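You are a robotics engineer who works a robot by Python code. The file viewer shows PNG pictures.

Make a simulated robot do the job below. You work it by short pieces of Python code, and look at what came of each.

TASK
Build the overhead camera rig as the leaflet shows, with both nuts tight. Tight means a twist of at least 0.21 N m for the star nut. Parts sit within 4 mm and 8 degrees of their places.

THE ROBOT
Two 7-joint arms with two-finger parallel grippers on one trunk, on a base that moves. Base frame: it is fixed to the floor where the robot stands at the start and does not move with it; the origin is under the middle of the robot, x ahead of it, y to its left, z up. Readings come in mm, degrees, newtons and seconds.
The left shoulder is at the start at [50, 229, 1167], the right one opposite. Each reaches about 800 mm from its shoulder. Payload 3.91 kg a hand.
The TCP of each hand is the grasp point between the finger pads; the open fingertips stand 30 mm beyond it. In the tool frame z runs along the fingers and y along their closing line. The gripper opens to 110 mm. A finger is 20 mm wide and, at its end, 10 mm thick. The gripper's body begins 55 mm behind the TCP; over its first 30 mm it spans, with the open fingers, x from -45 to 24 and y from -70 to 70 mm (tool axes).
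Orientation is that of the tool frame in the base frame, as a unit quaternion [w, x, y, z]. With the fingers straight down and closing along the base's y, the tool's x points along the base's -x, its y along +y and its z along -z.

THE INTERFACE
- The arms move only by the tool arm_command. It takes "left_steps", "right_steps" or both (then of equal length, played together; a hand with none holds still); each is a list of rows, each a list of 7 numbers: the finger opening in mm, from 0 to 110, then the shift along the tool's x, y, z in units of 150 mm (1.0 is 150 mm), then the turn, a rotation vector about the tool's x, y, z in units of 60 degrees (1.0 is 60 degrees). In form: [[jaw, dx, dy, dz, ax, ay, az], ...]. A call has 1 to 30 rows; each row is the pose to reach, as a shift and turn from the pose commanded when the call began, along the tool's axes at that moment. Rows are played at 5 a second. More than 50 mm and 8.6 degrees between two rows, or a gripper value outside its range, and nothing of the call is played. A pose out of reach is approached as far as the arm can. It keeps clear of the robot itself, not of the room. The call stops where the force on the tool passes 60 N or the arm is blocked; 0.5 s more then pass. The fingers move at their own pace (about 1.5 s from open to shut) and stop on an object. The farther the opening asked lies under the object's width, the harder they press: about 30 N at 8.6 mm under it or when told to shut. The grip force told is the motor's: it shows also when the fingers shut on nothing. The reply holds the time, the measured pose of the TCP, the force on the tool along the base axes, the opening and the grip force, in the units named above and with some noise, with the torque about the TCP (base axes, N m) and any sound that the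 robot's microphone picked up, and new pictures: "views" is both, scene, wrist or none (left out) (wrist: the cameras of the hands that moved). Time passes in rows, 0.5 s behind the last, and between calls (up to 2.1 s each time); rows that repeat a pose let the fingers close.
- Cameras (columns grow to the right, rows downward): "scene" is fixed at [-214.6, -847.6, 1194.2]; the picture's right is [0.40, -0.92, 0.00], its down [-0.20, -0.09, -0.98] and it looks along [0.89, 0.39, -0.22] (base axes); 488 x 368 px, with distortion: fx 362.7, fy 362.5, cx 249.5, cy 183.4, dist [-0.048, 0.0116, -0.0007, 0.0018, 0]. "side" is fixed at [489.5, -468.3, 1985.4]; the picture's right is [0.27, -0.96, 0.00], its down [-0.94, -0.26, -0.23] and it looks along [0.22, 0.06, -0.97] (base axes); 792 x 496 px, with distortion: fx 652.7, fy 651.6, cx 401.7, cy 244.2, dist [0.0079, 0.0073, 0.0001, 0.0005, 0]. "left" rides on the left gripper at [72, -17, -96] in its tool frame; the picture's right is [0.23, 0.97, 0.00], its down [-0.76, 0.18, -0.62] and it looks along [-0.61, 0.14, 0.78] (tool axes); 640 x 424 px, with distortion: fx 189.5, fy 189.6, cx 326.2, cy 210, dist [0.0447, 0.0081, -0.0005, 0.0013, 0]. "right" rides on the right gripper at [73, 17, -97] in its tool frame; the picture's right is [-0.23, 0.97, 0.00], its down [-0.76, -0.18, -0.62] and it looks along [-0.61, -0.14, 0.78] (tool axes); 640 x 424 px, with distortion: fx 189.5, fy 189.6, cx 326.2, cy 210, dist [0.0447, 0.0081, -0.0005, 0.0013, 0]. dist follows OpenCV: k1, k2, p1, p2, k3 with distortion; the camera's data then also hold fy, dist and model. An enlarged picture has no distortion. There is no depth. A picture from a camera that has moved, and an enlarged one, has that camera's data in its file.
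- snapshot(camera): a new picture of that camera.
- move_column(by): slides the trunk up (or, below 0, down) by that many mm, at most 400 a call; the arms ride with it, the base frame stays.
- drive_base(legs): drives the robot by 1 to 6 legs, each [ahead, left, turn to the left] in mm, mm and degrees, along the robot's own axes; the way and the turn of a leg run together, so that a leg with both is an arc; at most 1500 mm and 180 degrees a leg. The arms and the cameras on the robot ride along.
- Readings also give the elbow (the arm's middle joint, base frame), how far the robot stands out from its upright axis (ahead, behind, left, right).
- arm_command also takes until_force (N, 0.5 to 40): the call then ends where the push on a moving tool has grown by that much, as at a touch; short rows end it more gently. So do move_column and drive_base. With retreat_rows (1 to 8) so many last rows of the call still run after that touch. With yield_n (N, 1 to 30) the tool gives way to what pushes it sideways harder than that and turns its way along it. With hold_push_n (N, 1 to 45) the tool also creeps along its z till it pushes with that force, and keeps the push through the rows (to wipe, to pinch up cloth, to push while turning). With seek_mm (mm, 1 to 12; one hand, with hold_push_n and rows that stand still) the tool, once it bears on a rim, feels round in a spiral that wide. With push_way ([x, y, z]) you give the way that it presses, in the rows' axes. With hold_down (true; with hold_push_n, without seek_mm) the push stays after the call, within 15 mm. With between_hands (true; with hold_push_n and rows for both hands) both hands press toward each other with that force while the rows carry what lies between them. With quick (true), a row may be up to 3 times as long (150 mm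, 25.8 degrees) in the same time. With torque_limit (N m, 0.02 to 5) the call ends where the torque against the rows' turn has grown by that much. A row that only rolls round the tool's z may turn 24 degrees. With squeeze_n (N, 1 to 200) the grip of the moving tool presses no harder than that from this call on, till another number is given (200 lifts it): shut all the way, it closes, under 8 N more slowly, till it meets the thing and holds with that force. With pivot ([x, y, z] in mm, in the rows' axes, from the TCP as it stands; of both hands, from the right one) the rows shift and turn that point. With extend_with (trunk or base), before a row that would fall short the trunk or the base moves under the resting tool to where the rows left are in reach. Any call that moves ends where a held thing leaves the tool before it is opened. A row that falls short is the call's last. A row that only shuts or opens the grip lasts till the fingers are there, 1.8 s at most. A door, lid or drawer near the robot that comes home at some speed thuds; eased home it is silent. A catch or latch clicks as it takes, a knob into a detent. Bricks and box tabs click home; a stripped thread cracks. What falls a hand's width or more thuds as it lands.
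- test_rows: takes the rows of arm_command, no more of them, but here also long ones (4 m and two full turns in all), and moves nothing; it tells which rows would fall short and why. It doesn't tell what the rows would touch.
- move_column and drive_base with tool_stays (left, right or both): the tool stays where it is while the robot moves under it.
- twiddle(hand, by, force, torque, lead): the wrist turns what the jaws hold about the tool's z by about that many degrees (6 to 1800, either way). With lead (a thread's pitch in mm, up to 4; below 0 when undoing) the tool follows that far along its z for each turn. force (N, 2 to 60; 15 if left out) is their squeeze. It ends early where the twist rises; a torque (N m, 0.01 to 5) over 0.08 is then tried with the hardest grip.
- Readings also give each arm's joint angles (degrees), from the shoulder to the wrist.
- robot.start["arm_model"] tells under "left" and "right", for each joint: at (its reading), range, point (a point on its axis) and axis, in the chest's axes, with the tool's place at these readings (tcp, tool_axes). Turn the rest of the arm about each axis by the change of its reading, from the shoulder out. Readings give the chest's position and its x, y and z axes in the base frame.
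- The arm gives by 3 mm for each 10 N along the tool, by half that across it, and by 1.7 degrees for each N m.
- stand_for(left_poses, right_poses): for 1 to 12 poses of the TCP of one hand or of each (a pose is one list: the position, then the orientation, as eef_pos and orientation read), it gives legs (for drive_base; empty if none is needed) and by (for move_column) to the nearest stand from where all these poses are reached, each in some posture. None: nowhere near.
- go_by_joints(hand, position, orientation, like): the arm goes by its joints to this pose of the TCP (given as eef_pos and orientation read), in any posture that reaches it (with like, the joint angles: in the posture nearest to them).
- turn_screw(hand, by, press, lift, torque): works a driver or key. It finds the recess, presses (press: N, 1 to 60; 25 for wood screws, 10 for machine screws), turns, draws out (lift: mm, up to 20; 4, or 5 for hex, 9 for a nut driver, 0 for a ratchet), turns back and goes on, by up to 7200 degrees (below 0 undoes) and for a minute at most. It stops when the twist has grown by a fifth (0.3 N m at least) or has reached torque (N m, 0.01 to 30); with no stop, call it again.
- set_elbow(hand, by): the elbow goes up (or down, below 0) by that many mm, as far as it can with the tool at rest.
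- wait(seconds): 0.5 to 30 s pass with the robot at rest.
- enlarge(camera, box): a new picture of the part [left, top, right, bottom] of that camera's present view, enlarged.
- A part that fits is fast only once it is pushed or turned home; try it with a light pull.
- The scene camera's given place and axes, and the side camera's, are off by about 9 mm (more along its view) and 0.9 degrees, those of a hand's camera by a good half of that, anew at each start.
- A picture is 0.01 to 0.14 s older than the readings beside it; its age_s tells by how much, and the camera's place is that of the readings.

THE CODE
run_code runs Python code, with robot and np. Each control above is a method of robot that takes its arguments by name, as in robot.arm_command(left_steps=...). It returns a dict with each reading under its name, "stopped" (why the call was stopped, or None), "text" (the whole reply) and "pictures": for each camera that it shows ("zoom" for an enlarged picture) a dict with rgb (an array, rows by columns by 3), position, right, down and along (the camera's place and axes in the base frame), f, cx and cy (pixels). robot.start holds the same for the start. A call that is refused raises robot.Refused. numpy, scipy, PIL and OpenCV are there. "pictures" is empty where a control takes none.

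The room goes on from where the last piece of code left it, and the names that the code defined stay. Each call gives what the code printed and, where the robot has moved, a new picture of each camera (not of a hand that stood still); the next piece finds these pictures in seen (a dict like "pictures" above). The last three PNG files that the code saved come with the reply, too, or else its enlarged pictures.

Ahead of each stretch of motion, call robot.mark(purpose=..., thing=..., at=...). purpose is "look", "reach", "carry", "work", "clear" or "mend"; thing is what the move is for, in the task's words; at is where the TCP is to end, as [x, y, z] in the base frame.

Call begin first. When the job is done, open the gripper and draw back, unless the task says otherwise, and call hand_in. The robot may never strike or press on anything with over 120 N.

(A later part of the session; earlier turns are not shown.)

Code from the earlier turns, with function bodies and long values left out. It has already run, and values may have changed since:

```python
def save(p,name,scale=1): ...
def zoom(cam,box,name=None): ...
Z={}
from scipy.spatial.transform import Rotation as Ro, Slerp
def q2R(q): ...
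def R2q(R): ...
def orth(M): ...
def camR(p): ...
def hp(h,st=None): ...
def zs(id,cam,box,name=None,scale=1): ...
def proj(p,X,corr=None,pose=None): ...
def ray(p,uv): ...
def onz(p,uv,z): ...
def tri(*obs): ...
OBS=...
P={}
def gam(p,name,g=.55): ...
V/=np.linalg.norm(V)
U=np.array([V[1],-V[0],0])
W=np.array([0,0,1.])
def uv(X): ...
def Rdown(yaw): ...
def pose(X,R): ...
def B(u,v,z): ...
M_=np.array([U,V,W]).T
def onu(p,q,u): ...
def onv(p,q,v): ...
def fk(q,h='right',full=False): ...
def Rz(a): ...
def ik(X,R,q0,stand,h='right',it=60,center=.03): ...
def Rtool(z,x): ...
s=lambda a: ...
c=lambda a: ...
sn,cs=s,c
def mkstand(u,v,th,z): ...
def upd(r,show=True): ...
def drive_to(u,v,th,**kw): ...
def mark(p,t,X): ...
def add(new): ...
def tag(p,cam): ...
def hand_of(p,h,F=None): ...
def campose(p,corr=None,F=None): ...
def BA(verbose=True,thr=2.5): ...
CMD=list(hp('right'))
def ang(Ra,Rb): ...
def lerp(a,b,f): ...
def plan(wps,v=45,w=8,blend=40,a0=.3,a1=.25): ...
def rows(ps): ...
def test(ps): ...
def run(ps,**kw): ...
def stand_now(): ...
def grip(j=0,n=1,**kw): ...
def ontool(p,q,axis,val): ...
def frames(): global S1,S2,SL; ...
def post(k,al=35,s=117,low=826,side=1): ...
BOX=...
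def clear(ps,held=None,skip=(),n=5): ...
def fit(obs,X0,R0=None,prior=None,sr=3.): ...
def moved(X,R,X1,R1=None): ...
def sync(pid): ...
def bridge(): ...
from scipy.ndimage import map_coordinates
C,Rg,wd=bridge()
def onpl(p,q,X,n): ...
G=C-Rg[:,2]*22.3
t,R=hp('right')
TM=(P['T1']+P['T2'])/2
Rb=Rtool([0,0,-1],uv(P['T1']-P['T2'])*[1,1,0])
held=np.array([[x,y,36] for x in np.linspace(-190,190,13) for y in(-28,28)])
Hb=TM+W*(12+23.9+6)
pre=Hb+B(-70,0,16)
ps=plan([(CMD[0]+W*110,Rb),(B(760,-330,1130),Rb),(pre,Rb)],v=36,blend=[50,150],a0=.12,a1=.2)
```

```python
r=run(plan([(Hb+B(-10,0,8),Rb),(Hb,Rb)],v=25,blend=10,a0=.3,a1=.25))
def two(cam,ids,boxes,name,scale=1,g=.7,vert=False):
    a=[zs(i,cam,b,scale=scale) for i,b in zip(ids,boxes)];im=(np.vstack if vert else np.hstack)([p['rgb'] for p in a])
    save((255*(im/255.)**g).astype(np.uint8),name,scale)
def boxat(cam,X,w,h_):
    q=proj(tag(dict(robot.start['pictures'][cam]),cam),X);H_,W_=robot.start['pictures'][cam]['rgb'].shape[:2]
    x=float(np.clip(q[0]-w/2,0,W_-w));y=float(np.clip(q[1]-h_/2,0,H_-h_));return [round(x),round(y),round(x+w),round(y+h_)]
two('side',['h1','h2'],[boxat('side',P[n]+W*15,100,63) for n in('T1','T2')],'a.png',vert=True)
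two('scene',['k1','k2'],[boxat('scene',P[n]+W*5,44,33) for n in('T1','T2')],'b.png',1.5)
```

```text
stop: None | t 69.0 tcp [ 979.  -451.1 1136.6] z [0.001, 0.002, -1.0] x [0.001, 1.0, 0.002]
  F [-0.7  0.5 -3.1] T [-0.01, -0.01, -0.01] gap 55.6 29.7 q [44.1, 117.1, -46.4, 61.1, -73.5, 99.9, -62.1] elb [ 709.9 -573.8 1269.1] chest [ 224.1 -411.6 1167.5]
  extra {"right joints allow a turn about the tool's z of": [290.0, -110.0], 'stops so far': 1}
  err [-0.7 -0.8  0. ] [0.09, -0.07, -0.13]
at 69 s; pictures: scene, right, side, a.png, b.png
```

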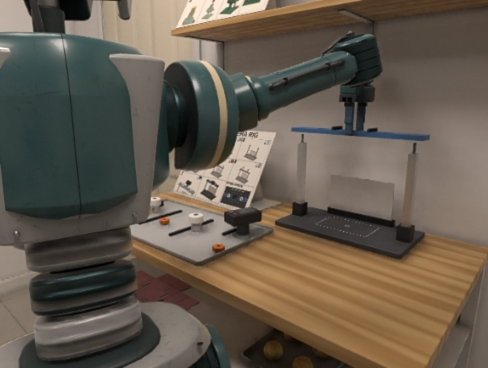

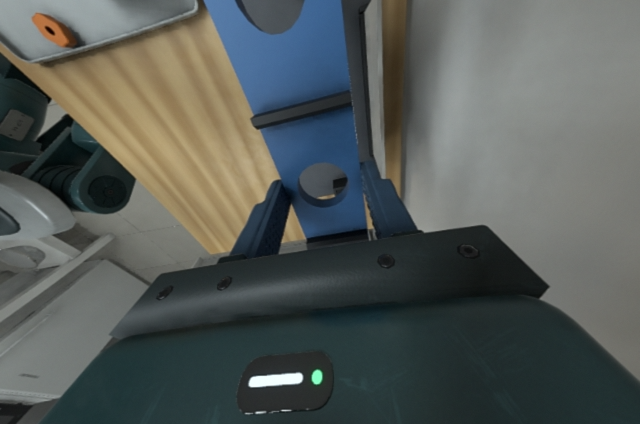

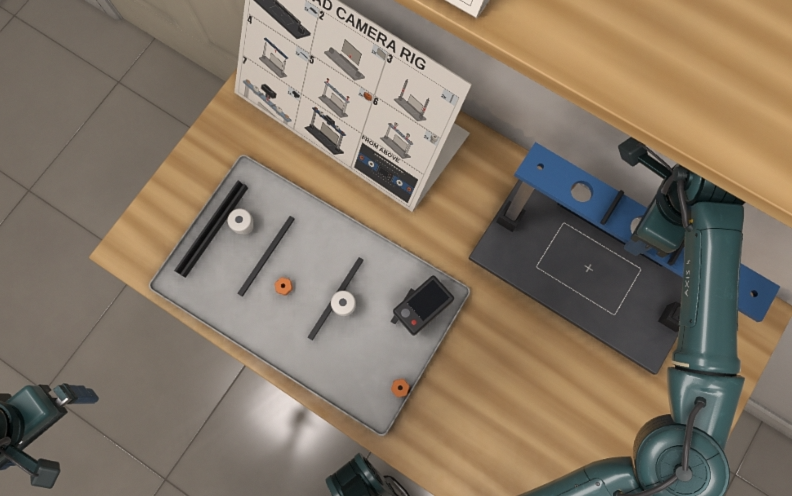

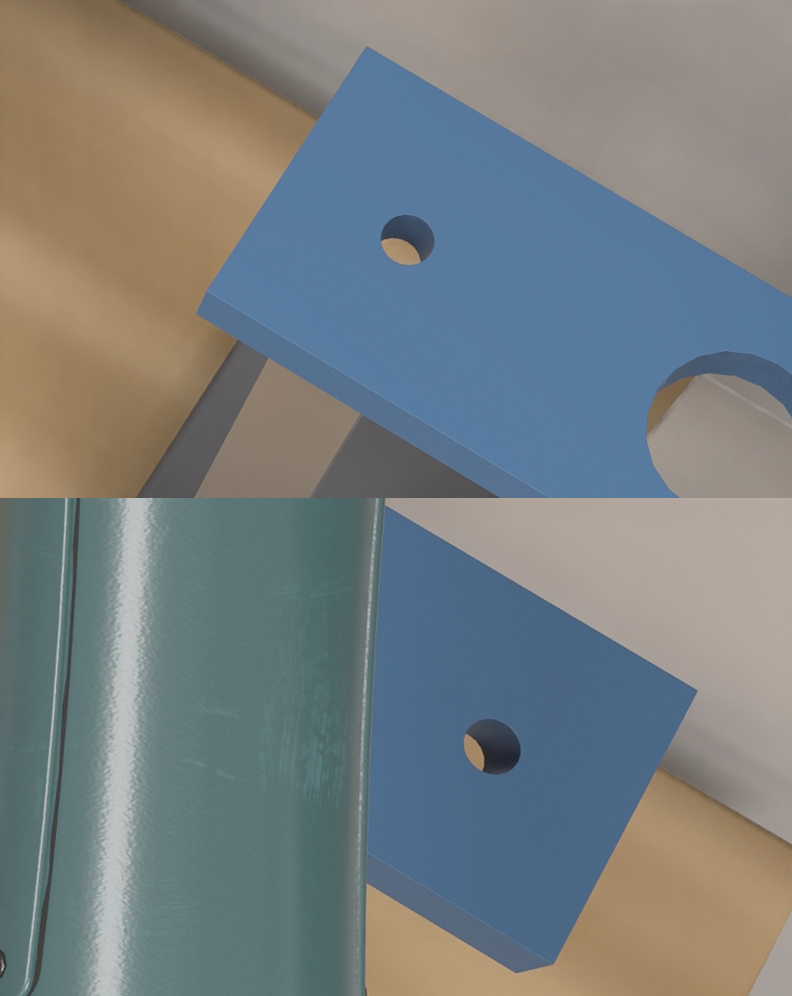

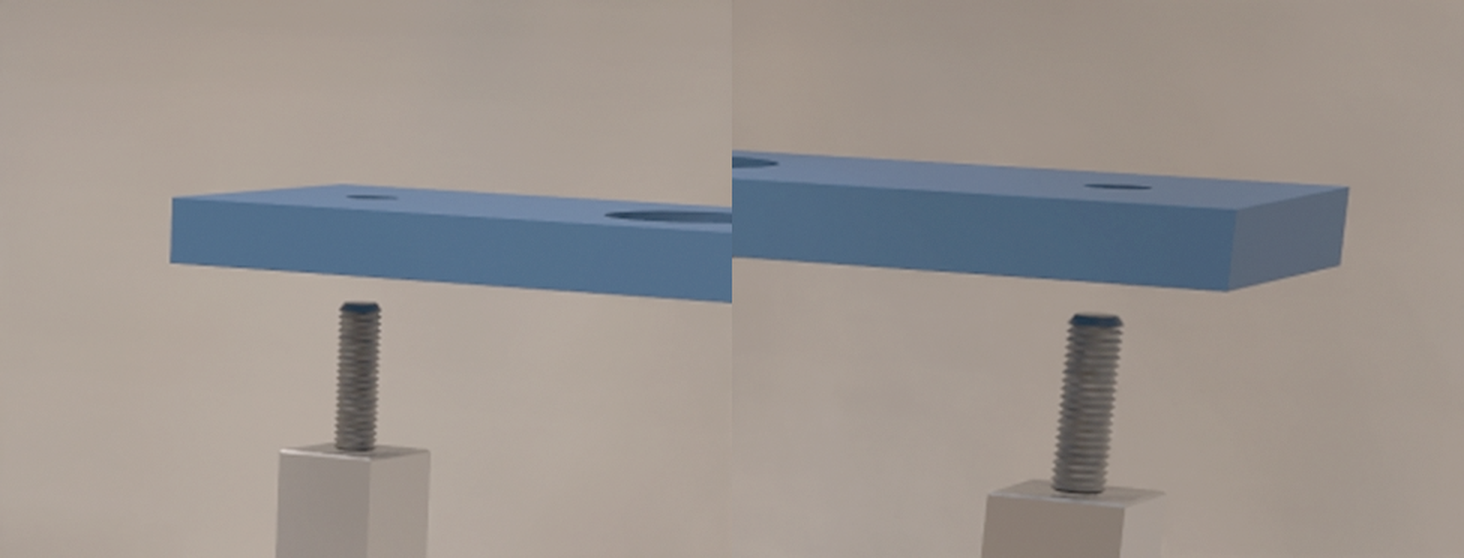

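```python
ob=[('h1',(0,165.1,0),(407.5,239.5)),('h2',(0,-165.1,0),(492,746.5-498)),('h1',(28,190,0),(366.5,46)),('h1',(-28,190,0),(207,291)),('h2',(28,-190,0),(697,690-498)),('h2',(-28,-190,0),(553,964-498)),
('k1',(0,165.1,0),(372,197)),('k2',(0,-165.1,0),(1118-732,186)),('k1',(-28,190,0),(173,198)),('k2',(-28,-190,0),(1237-732,210)),('k2',(28,-190,0),(1350-732,187)),('k1',(-28,190,-12),(170,263)),('k2',(-28,-190,-12),(1228-732,291))]
X,R=fit(ob,TM)
print(uv(tri(('h1',(407.5,239.5)),('k1',(372,197)))[0]-P['T1']),uv(tri(('h2',(492,746.5-498)),('k2',(1118-732,186)))[0]-P['T2']))
print('hole dia',np.linalg.norm(onz('h1',(380.5,239.5),X[2])-onz('h1',(434.5,239.5),X[2])))
```

```text
fit at [ 980.  -451.5 1114. ] offset [ 0.3 -1.2 19.3] rot [-0.05, 0.37, -0.15] res [0.4 0.1 0.4 0.4 0.1 0.1 0.1 0.2 0.2 0.3 0.4 0.1 0.3]
[ 1.  -1.  19.3] [-0.5 -1.2 19.4]
hole dia 9.637238185815557
at 69 s; pictures: none, as the robot has not moved
```

```python
R1=Ro.from_rotvec(M_@np.radians([.05,-.3,.22])).as_matrix()@CMD[1]
p1=CMD[0]+B(-.35,1.15,0)
r=run(plan([(p1-W*3,R1),(p1-W*13,R1)],v=3,blend=2,a0=.5,a1=.5),until_force=3)
two('side',['h1','h2'],[boxat('side',P[n]+W*15,100,63) for n in('T1','T2')],'a.png',vert=True)
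two('scene',['k1','k2'],[boxat('scene',P[n]+W*5,44,33) for n in('T1','T2')],'b.png',1.5)
```

```text
stop: None | t 70.4 tcp [ 980.  -450.9 1122.4] z [0.003, 0.008, -1.0] x [-0.008, 1.0, 0.008]
  F [-0.  -0.9 -3.3] T [-0.02, 0.02, 0.02] gap 55.6 29.3 q [46.4, 117.5, -50.0, 63.4, -73.0, 97.5, -61.7] elb [ 706.3 -577.7 1266.9] chest [ 224.1 -411.7 1167.5]
  extra {"right joints allow a turn about the tool's z of": [290.0, -110.0], 'stops so far': 1}
  err [ 0.6 -1.7 -1.2] [0.39, 0.12, 0.16]
at 70 s; pictures: scene, right, side, a.png, b.png
```

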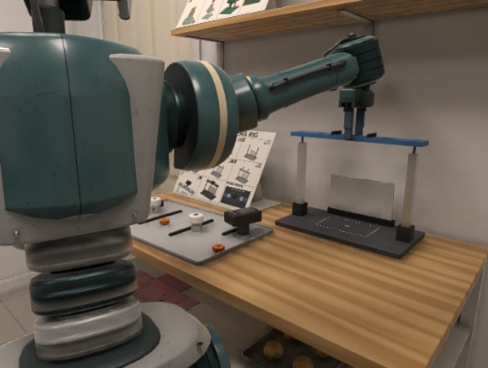

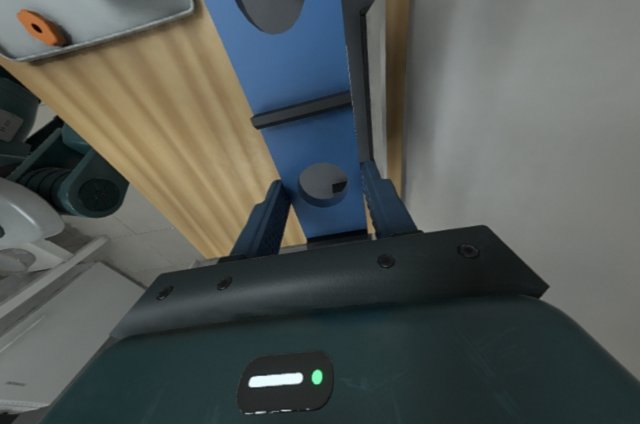

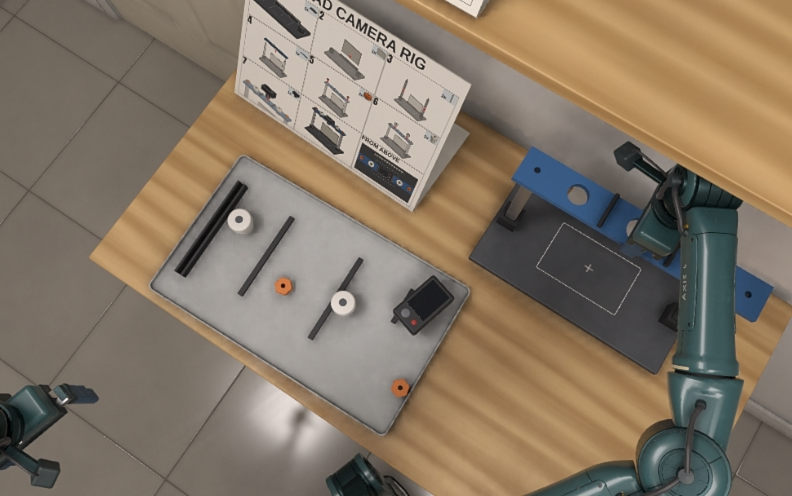

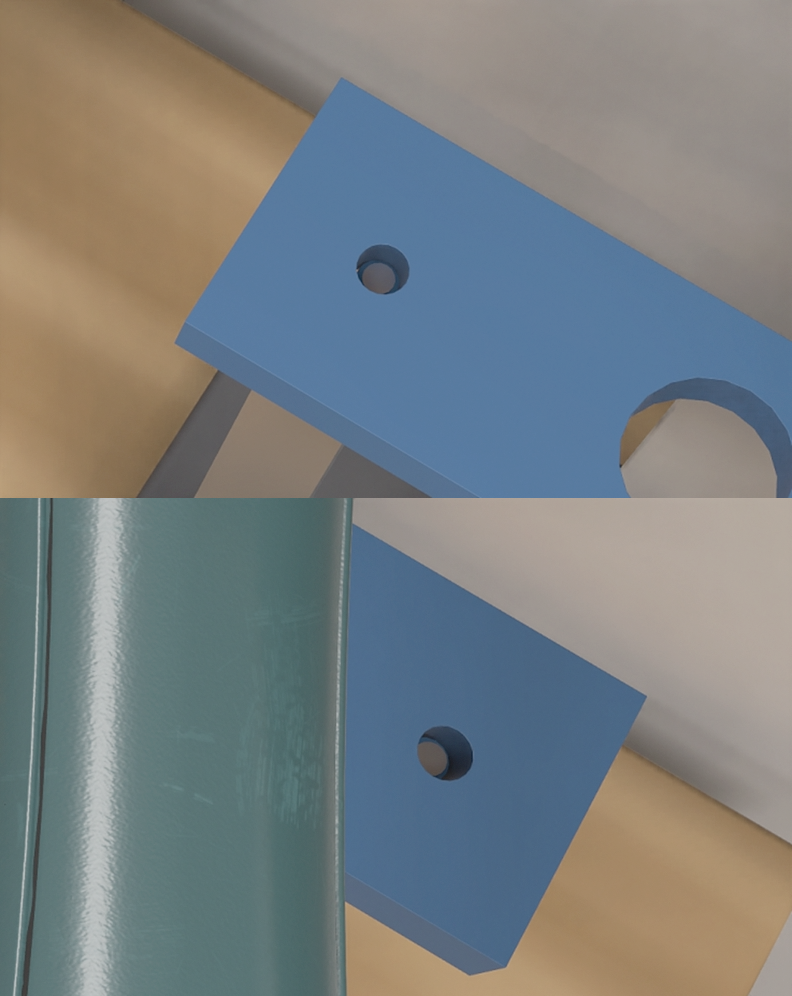

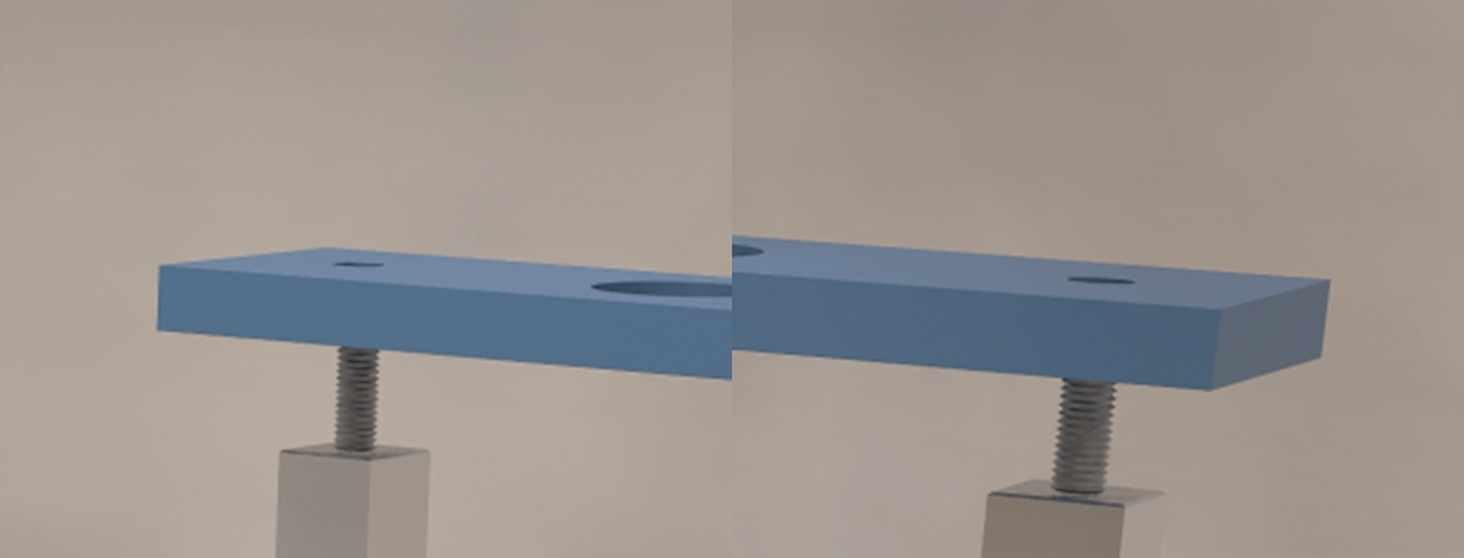

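```python
r=run(plan([(CMD[0]-W*24,)],v=4,a0=.5,a1=.5),until_force=8)
two('scene',['k1','k2'],[boxat('scene',P[n]-W*5,44,33) for n in('T1','T2')],'b.png',1.5)
two('side',['N1','N2'],[boxat('side',P[n],48,30) for n in('n1','n2')],'a.png',vert=True)
two('scene',['M1','M2'],[boxat('scene',P[n]-W*8,28,21) for n in('n1','n2')],'c.png',1.5)
```

```text
stop: None | t 72.1 tcp [ 977.6 -450.4 1101.5] z [0.011, 0.005, -1.0] x [-0.009, 1.0, 0.004]
  F [ 0.5 -0.2  2.1] T [-0.12, -0.07, -0.03] gap 55.6 30.3 q [48.4, 117.4, -54.7, 65.5, -72.6, 94.2, -61.0] elb [ 708.6 -580.7 1260.8] chest [ 223.4 -410.  1167.3]
  extra {"right joints allow a turn about the tool's z of": [290.0, -110.0], 'stops so far': 1}
  err [-1.8 -1.2  1.9] [0.21, -0.32, 0.23]
at 72 s; pictures: scene, right, side, b.png, a.png, c.png
```

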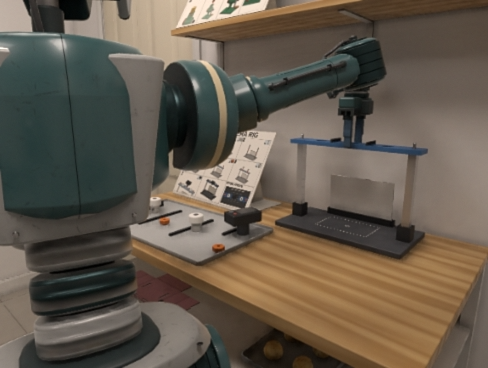

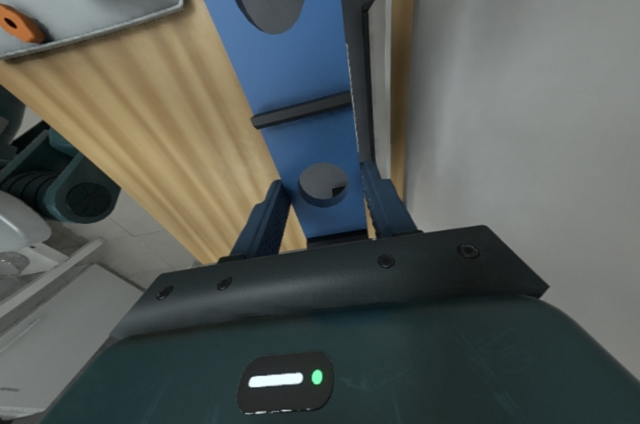

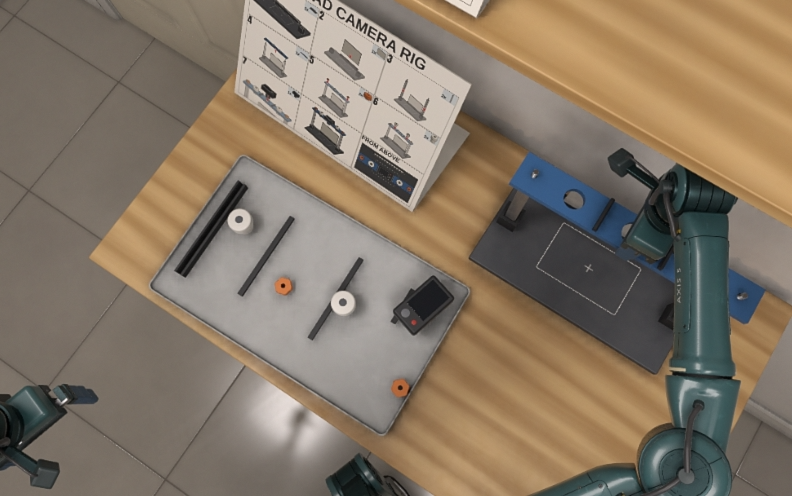

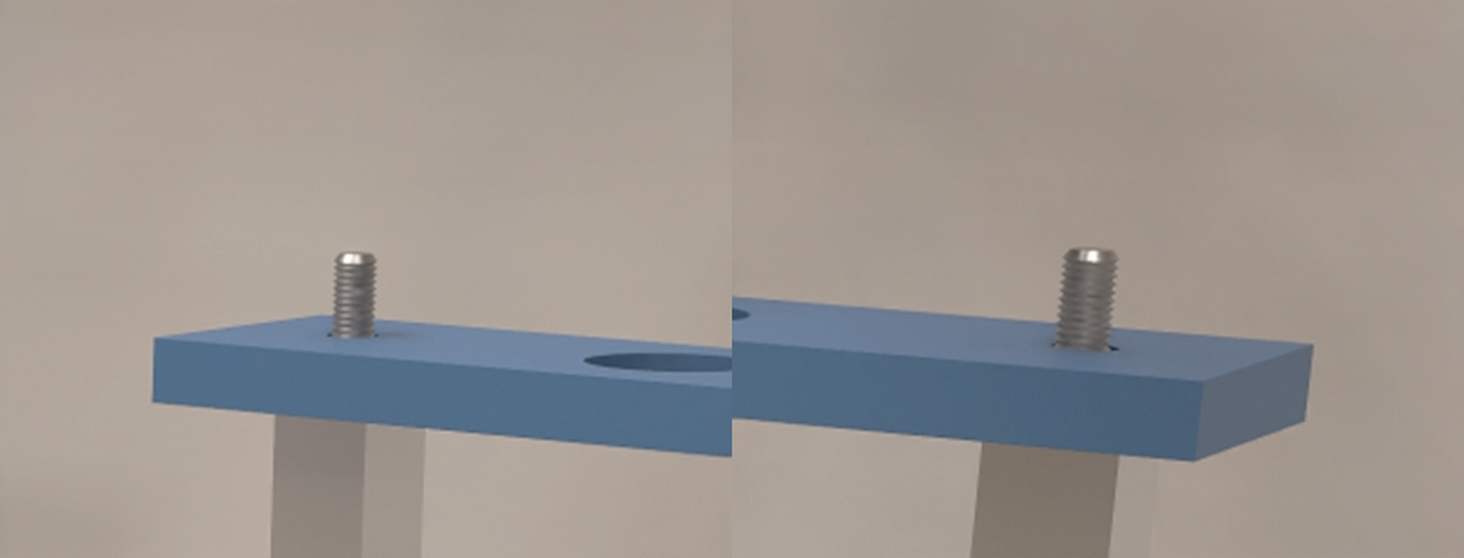

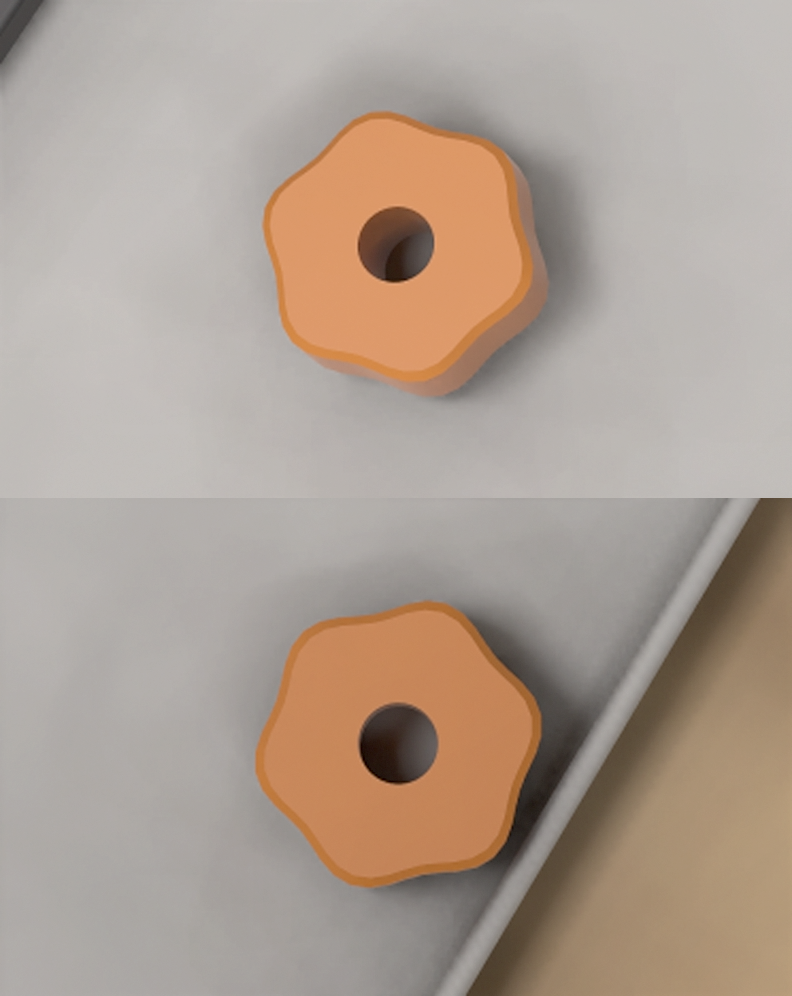

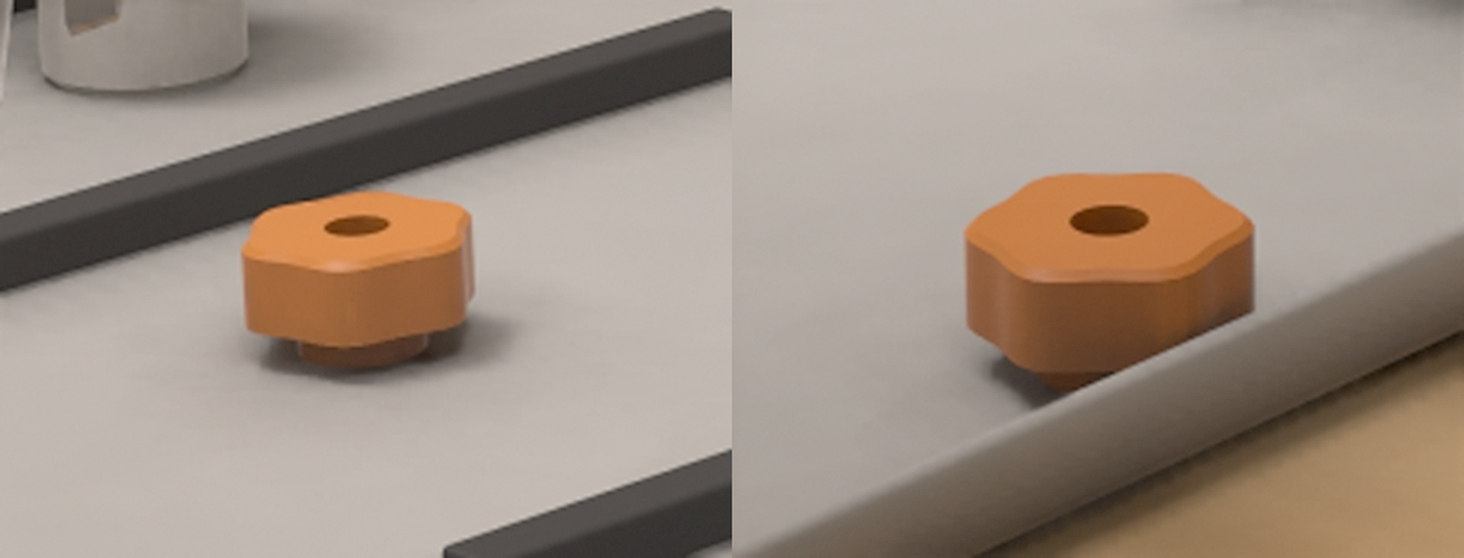

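```python
add([('n1',('N1',396,244.5)),('n1',('M1',357,225.5)),('n2',('N2',398.5,743.5-498)),('n2',('M2',1109.5-732,220))])
BA(['n1','n2','cNRb','T1','T2']);frames()
def lobes(pid,C):
    im=Z[pid]['rgb'].astype(float);th=np.radians(np.arange(0,360,2));rr=np.arange(10,22,.05);out=[]
    for a in th:
        q=proj(Z[pid],C-W*.8+rr[:,None]*(U*np.cos(a)+V*np.sin(a)))
        g=[map_coordinates(im[...,k],[q[:,1],q[:,0]],order=1) for k in range(3)]
        m=(g[0]-g[2]>.8*np.median((g[0]-g[2])[:40]));out.append(rr[np.argmin(m)])
    out=np.array(out);f=(out*np.exp(6j*th)).mean();return round(float(np.degrees(np.angle(f))/6),1),out.mean().round(1),(2*abs(f)).round(1)
LB={n:lobes(p,P[n]) for n,p in(('n1','N1'),('n2','N2'))};print(LB)
t1,a=ray('N2',(742,0));_,b=ray('N2',(451,497));nn=np.cross(a,b)
for q in[(1000-732,450),(1400-732,268)]:
    t,d=ray('M2',q);print('rim top',uv(t+d*((t1-t)@nn)/(d@nn)))
print('rim inner',[uv(onz('N2',q,833)-P['n2']) for q in[(723,0),(570,262),(434,497)]])
```

```text
n1 [-2.1 -0.2] [-2.1 -0.2]
n1 [-1.6 -1.9] [-1.6 -1.9]
n2 [-2.1 -0.2] [-2.1 -0.2]
n2 [-1.6 -2. ] [-1.6 -2. ]
cost 73.5 562 [('cNRb', 'rC', [4.4, -1.4])]
n1 [654.6 -11.5 840.5] [0.3 0.3 0.4]
n2 [ 619.9 -283.   840.5] [0.3 0.3 0.4]
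cNRb [ 786.8 -127.   823.7] [0.4 0.3 0.5]
T1 [ 979.5 -285.1 1094.5] [0.5 0.4 0.4]
T2 [ 979.9 -615.5 1094.8] [0.6 0.5 0.4]
{('right', 54.0): [-0.21, -0.69, -0.01, -0.05, 0.02, -0.02], ('right', 59.7): [-0.34, -0.12, 0.13, -0.01, -0.01, -0.05]}
[ 979.5 -285.   877.3] [ 979.6 -615.5  877.4] [1060.7 -450.3  857. ]
{'n1': (-13.2, np.float64(14.9), np.float64(0.9)), 'n2': (13.9, np.float64(14.9), np.float64(0.9))}
rim top [ 584.4 -303.   831.2]
rim top [ 647.3 -300.7  831.1]
rim inner [array([ 41.9, -15.5,  -7.5]), array([  8.9, -16.7,  -7.5]), array([-20.3, -17.9,  -7.5])]
at 72 s; pictures: none, as the robot has not moved
```

```python
BOX['bridge']=([951,-641,1067],[1008,-259,1080]);BOX['rib1']=([951,-405,1067],[1008,-396,1091]);BOX['rib2']=([951,-505,1067],[1008,-496,1091])
def Ryaw(a): return Rtool([0,0,-1],[-sn(a),cs(a),0])
Rg=Ryaw(-16.1);G=P['n2']+W*22
R0=CMD[1];up=CMD[0]+W*34
mark('clear','bridge',up)
r=run([(CMD[0]+W*2,R0,68),(CMD[0]+W*3,R0,68)])
ps=plan([(up,R0,68),(up+B(-110,10,0),R0,68),(G+W*110+B(20,-20,0),Rg,39),(G+W*16,Rg,39)],blend=[12,80,60],a0=.25,a1=.2);test(ps+[(G,Rg,39)]);clear(ps[1:])
mark('reach','star nut',G)
r=run(ps)
zs('rN2','right',[230,70,410,250],'a.png',1.5)
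```

```text
stop: None | t 73.0 tcp [ 978.2 -450.2 1102.8] z [0.011, 0.005, -1.0] x [-0.009, 1.0, 0.004]
  F [0.2 0.3 0.9] T [0.03, -0.0, -0.01] gap 67.7 0.1 q [48.3, 117.4, -54.6, 65.3, -72.6, 94.3, -61.2] elb [ 708.6 -580.7 1260.8] chest [ 223.8 -409.9 1167.2]
  extra {"right joints allow a turn about the tool's z of": [290.0, -110.0], 'stops so far': 1}
  err [-1.2 -1.   0.2] [0.21, -0.32, 0.23]
17 rows: right hand would fall short: row 12, 13, 14 (row 12: joint 4 at its end (1 is at the shoulder); short by 22.0 mm and 1.0 degrees; another posture of the arm reaches the last pose; with extend_with the robot looks for a place from which the rows are in reach)
clear [(12, 'table', 14, 0), (22, 'bridge', 0, 0), (33, 'rib1', 1, 3), (39, 'rib2', 0, 0), (43, 'campart', 11, 3)]
stop: None | t 75.9 tcp [ 656.  -310.5  974.3] z [-0.003, 0.003, -1.0] x [0.257, 0.967, 0.002]
  F [ 0.2 -0.6 -0.2] T [-0.02, -0.02, 0.03] gap 39.7 0.1 q [47.5, 120.7, -60.4, 144.0, -84.5, 68.7, 27.6] elb [ 697.6 -590.7 1270.1] chest [ 223.4 -410.4 1167.1]
  extra {'right hand out of reach, approached as far as the arm can': 'row 12 (row 12: joint 4 at its end (1 is at the shoulder); short by 23.0 mm and 1.0 degrees)', "right joints allow a turn about the tool's z of": [140.0, -200.0], 'stops so far': 1}
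  err [ 36.1 -27.6  95.8] [0.16, 0.16, 1.23]
at 76 s; pictures: scene, right, side, a.png
```

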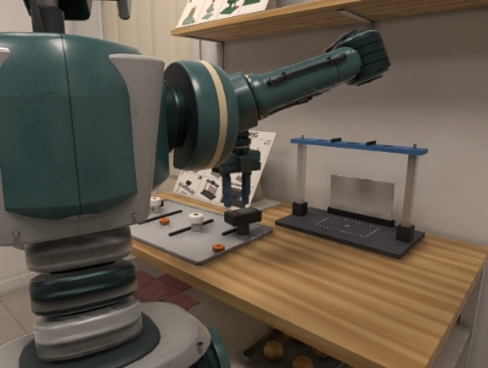

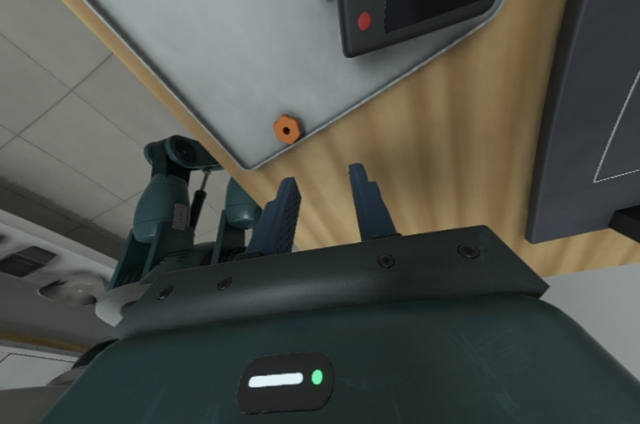

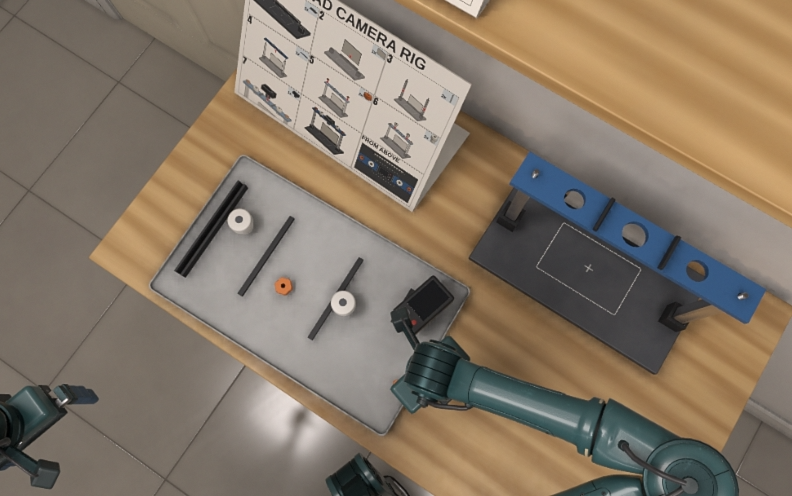

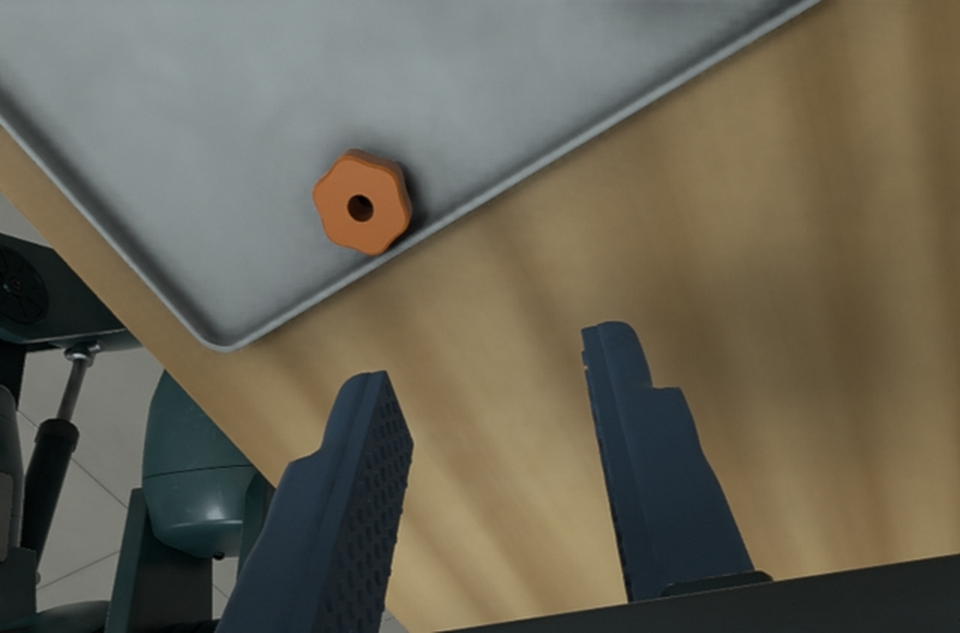

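```python
zs('sdBr','side',[505,150,775,325],'b.png',1.5)
for i,v in enumerate((-360,-450,-540)): zs('sdH%d'%i,'side',boxat('side',B(980,v,1080),64,40))
def go(ps,extra=(),**kw):
    t=robot.test_rows(right_steps=rows(list(ps)+list(extra)))['text']
    if t!='every row is in reach': raise Exception(t)
    return run(ps,**kw)
add({'n2':('rN2',360.5,208)})
ps=plan([(B(648,-288,925),Rg,39),(G+W*14,Rg,39)],v=30,blend=40,a0=.35,a1=.25);clear(ps)
r=go(ps,[(G,Rg,39)])
zs('rN2b','right',[250,110,400,250],'a.png',1.5)
```

```text
n2 [1.1 2.4] [-1.5  2.4]
clear [(10, 'table', 6, 0), (27, 'campart', 2, 3), (96, 'l2', 6, 18), (205, 'leaf1', 2, 20), (235, 'bridge', 0, 11)]
stop: None | t 77.6 tcp [ 621.4 -284.4  875.6] z [-0.003, 0.003, -1.0] x [0.277, 0.961, 0.002]
  F [ 0.2 -0.6  0.4] T [0.02, 0.01, -0.04] gap 39.7 0.1 q [36.3, 100.5, -68.1, 142.1, -110.4, 64.2, 49.1] elb [ 752.7 -516.7 1201.1] chest [ 223.8 -409.9 1167.1]
  extra {"right joints allow a turn about the tool's z of": [120.0, -220.0], 'stops so far': 1}
  err [ 1.5 -1.4 -0.9] [0.16, 0.16, 0.0]
at 78 s; pictures: scene, right, side, b.png, a.png
```

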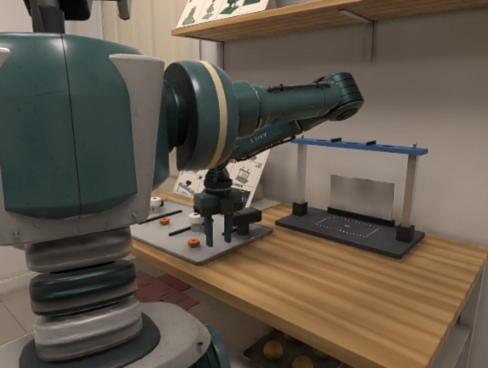

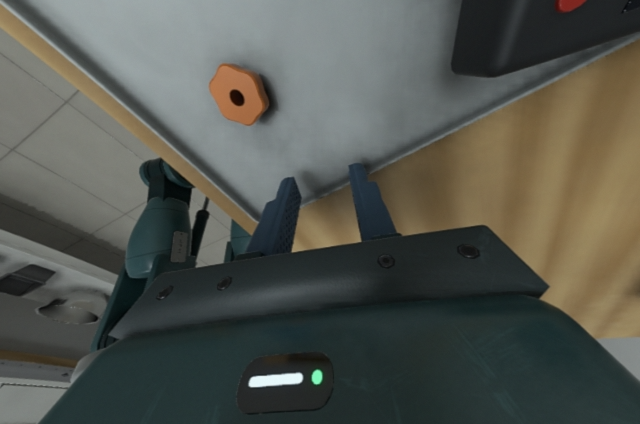

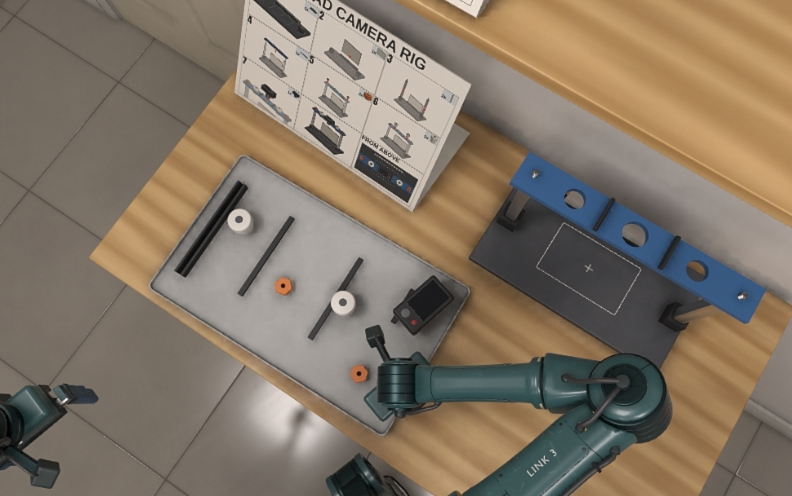

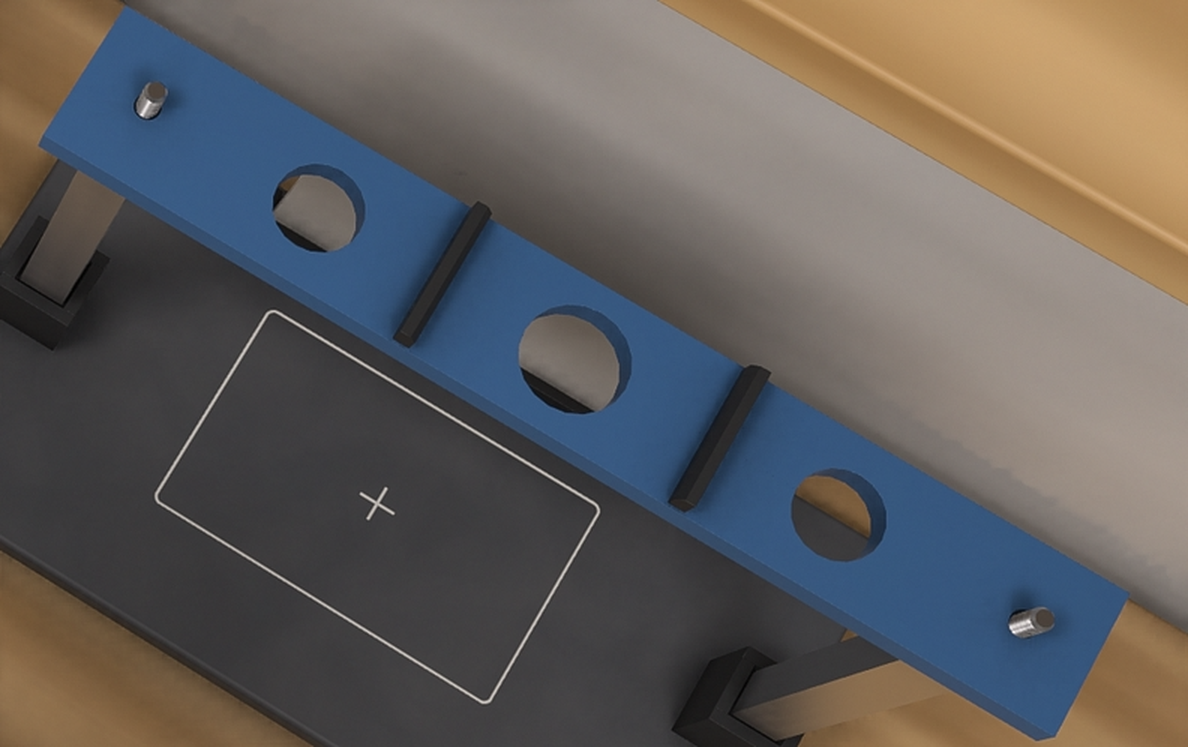

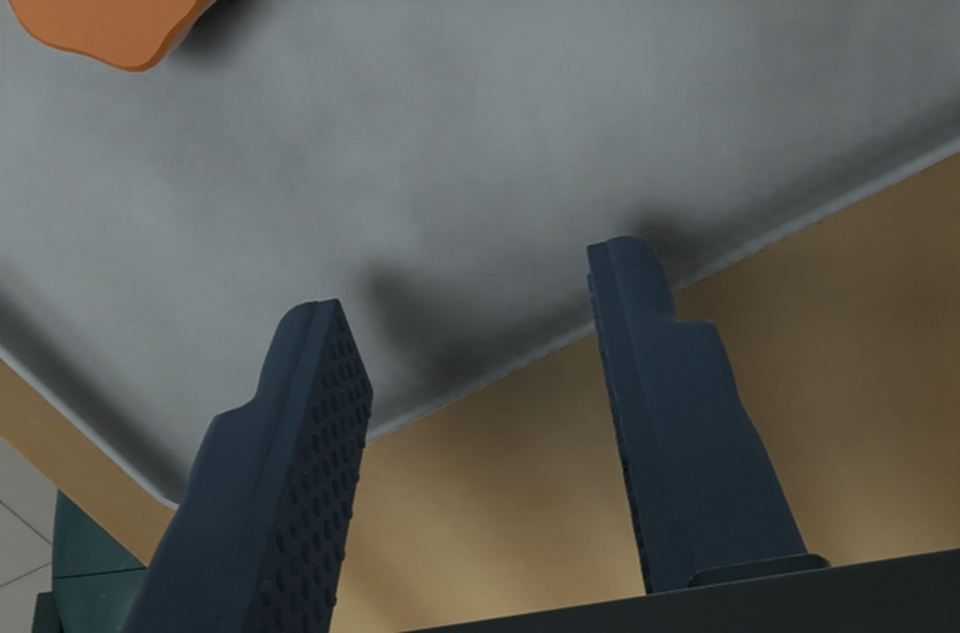

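```python
print(r['text'])
g=onz('side0',(359,374),840.5);print(uv(g))
two('side',['N3','N4'],[boxat('side',g,48,30),[270,245,470,345]],'a.png',vert=True)
zs('rN3','right',[190,50,300,140],'b.png',1.5)
zs('scT','scene',[145,190,275,265],'c.png',2)
print([proj(Z['N4'],P[n])+[0,498] for n in('n1','l2','red','grey')])
```

```text
time_s: 77.6
left_eef_pos: [324.4, -16.8, 1080.2]
left_orientation: [0.0, -0.48, 0.878, -0.001]
left_ft_force: [-0.7, -0.3, -0.2]
left_wrist_torque: [0.03, 0.0, 0.0]
left_finger_gap: 110.0
left_finger_force: 0.0
left_joint angles: [104.0, 16.3, -91.9, 78.4, -77.2, 94.7, -117.6]
left_elbow: [26.2, -12.9, 1241.5]
right_eef_pos: [506.4, -458.9, 875.6]
right_orientation: [-0.002, 0.882, 0.472, 0.0]
right_ft_force: [0.0, -0.6, 0.4]
right_wrist_torque: [0.02, 0.0, -0.04]
right_finger_gap: 39.7
right_finger_force: 0.1
right_joint angles: [36.3, 100.5, -68.1, 142.1, -110.4, 64.2, 49.1]
right_elbow: [561.3, -720.0, 1201.1]
right joints allow a turn about the tool's z of: [120.0, -220.0]
trunk travel left (down, up): [-387.0, 116.0]
robot x, y, heading: [93.2, -457.3, 57.1]
stands out: [546.0, 295.0, 358.0, 602.0]
chest position: [89.4, -458.4, 1167.1]
chest axes: [[0.5406, 0.8413, 0.0], [-0.8413, 0.5406, 0.0], [0.0, 0.0, 1.0]]
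stops so far: 1
[ 600.6 -211.   840.5]
[array([ 51.5, 709.9]), array([288.2, 775.8]), array([569.4, 854.7]), array([536.4, 817.4])]
at 78 s; pictures: a.png, b.png, c.png
```

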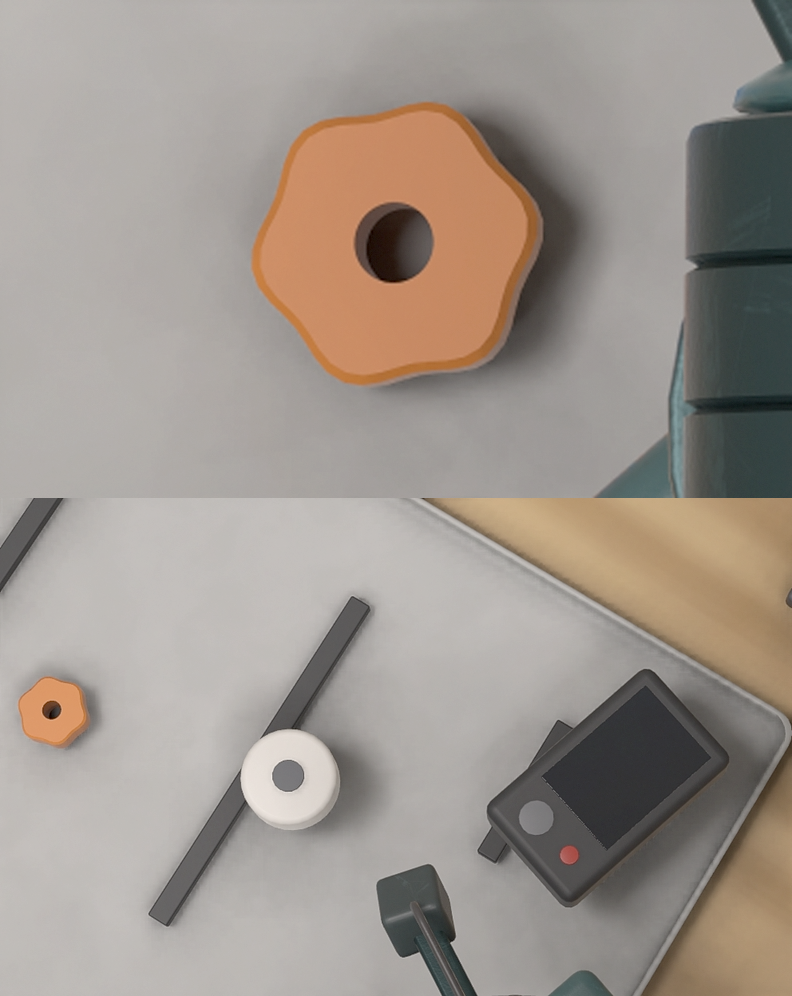

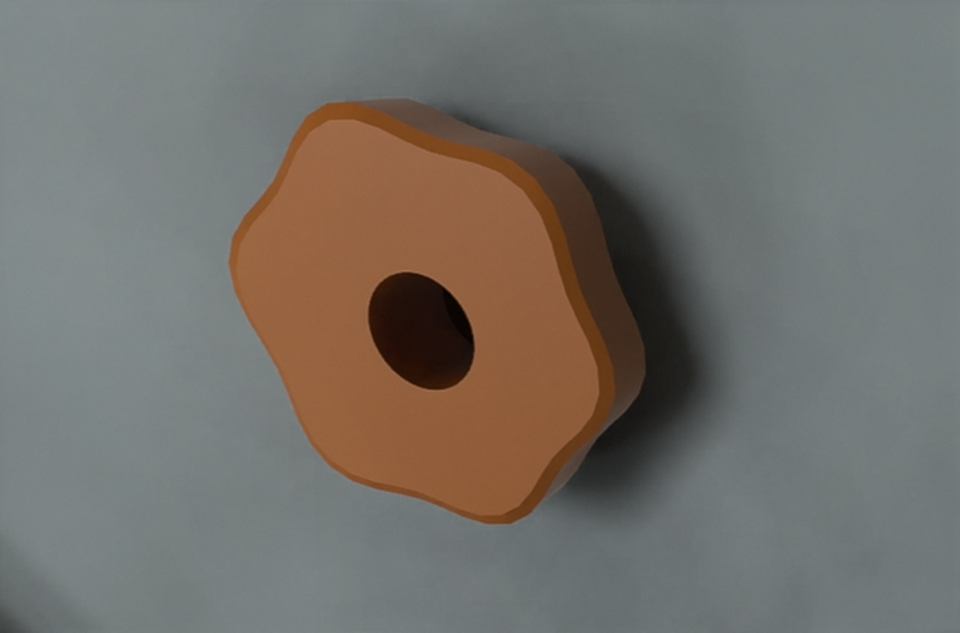

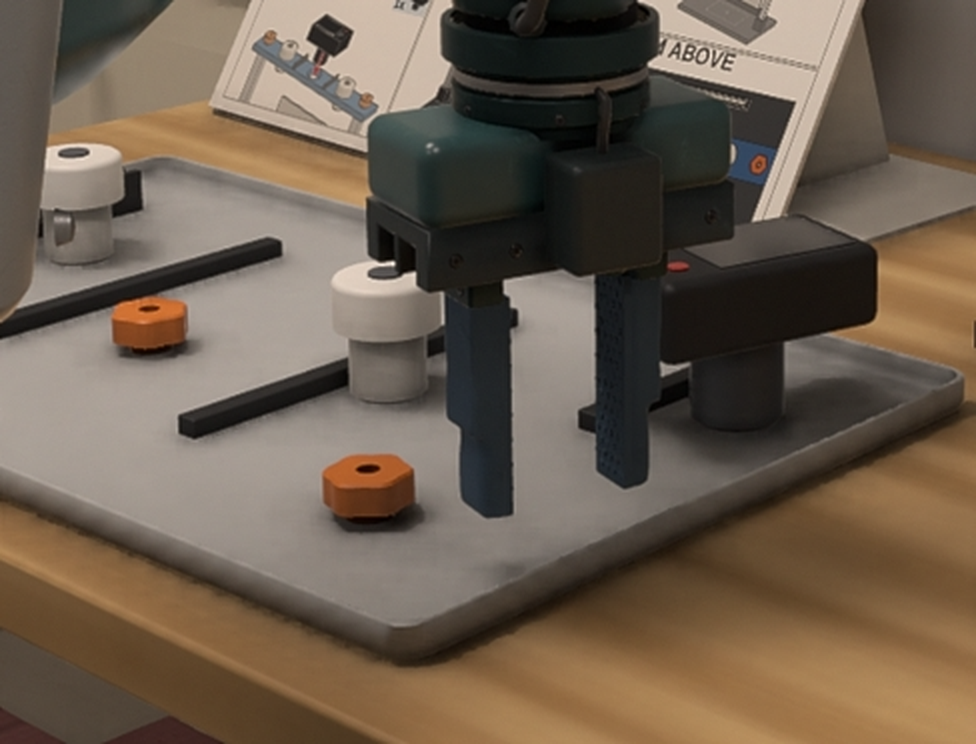

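```python
OBS['n3']=[('N3',394,242.5),('rN3',421.5,330.5),('scT',368,469)]
BA(['n3']);LB['n3']=lobes('N3',P['n3']);print(LB)
sync('rN3');Rg=Ryaw(LB['n3'][0]-30);G=P['n3']+W*18.5
mark('reach','star nut',G)
ps=plan([(G+W*30+B(3,-10,0),Rg,40),(G+W*20,Rg,40),(G,Rg,40)],v=20,blend=8,a0=.4,a1=.2);clear(ps)
r=go(ps)
zs('rN3b','right',[250,110,400,250],'a.png',1.5)
```

```text
cost 80.1 582 [('cNRb', 'rC', [4.4, -1.4])]
n3 [ 601.3 -210.7  840.2] [0.3 0.3 0.7]
{('right', 75.9): [-0.06, -0.43, 0.04, -0.06, 0.01, 0.02], ('right', 77.6): [-0.25, 1.55, 0.26, 0.06, 0.01, 0.03]}
{'n1': (-13.2, np.float64(14.9), np.float64(0.9)), 'n2': (13.9, np.float64(14.9), np.float64(0.9)), 'n3': (13.3, np.float64(14.9), np.float64(0.9))}
clear [(0, 'table', 6, 0), (43, 'campart', 7, 10), (64, 'l2', 7, 20), (221, 'leaf1', 1, 20), (229, 'l1', 7, 18)]
stop: None | t 79.6 tcp [ 601.  -210.2  858.7] z [0.003, -0.006, -1.0] x [0.283, 0.959, -0.005]
  F [-0.   0.1  0.2] T [-0.01, 0.02, -0.02] gap 39.7 0.1 q [38.5, 80.4, -62.8, 132.6, -112.1, 78.3, 53.9] elb [ 762.7 -454.  1120.2] chest [ 223.8 -409.9 1167.1]
  extra {"right joints allow a turn about the tool's z of": [120.0, -220.0], 'stops so far': 1}
  err [-0.2  0.5  0. ] [-0.32, -0.16, 0.24]
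at 80 s; pictures: scene, right, side, a.png
```

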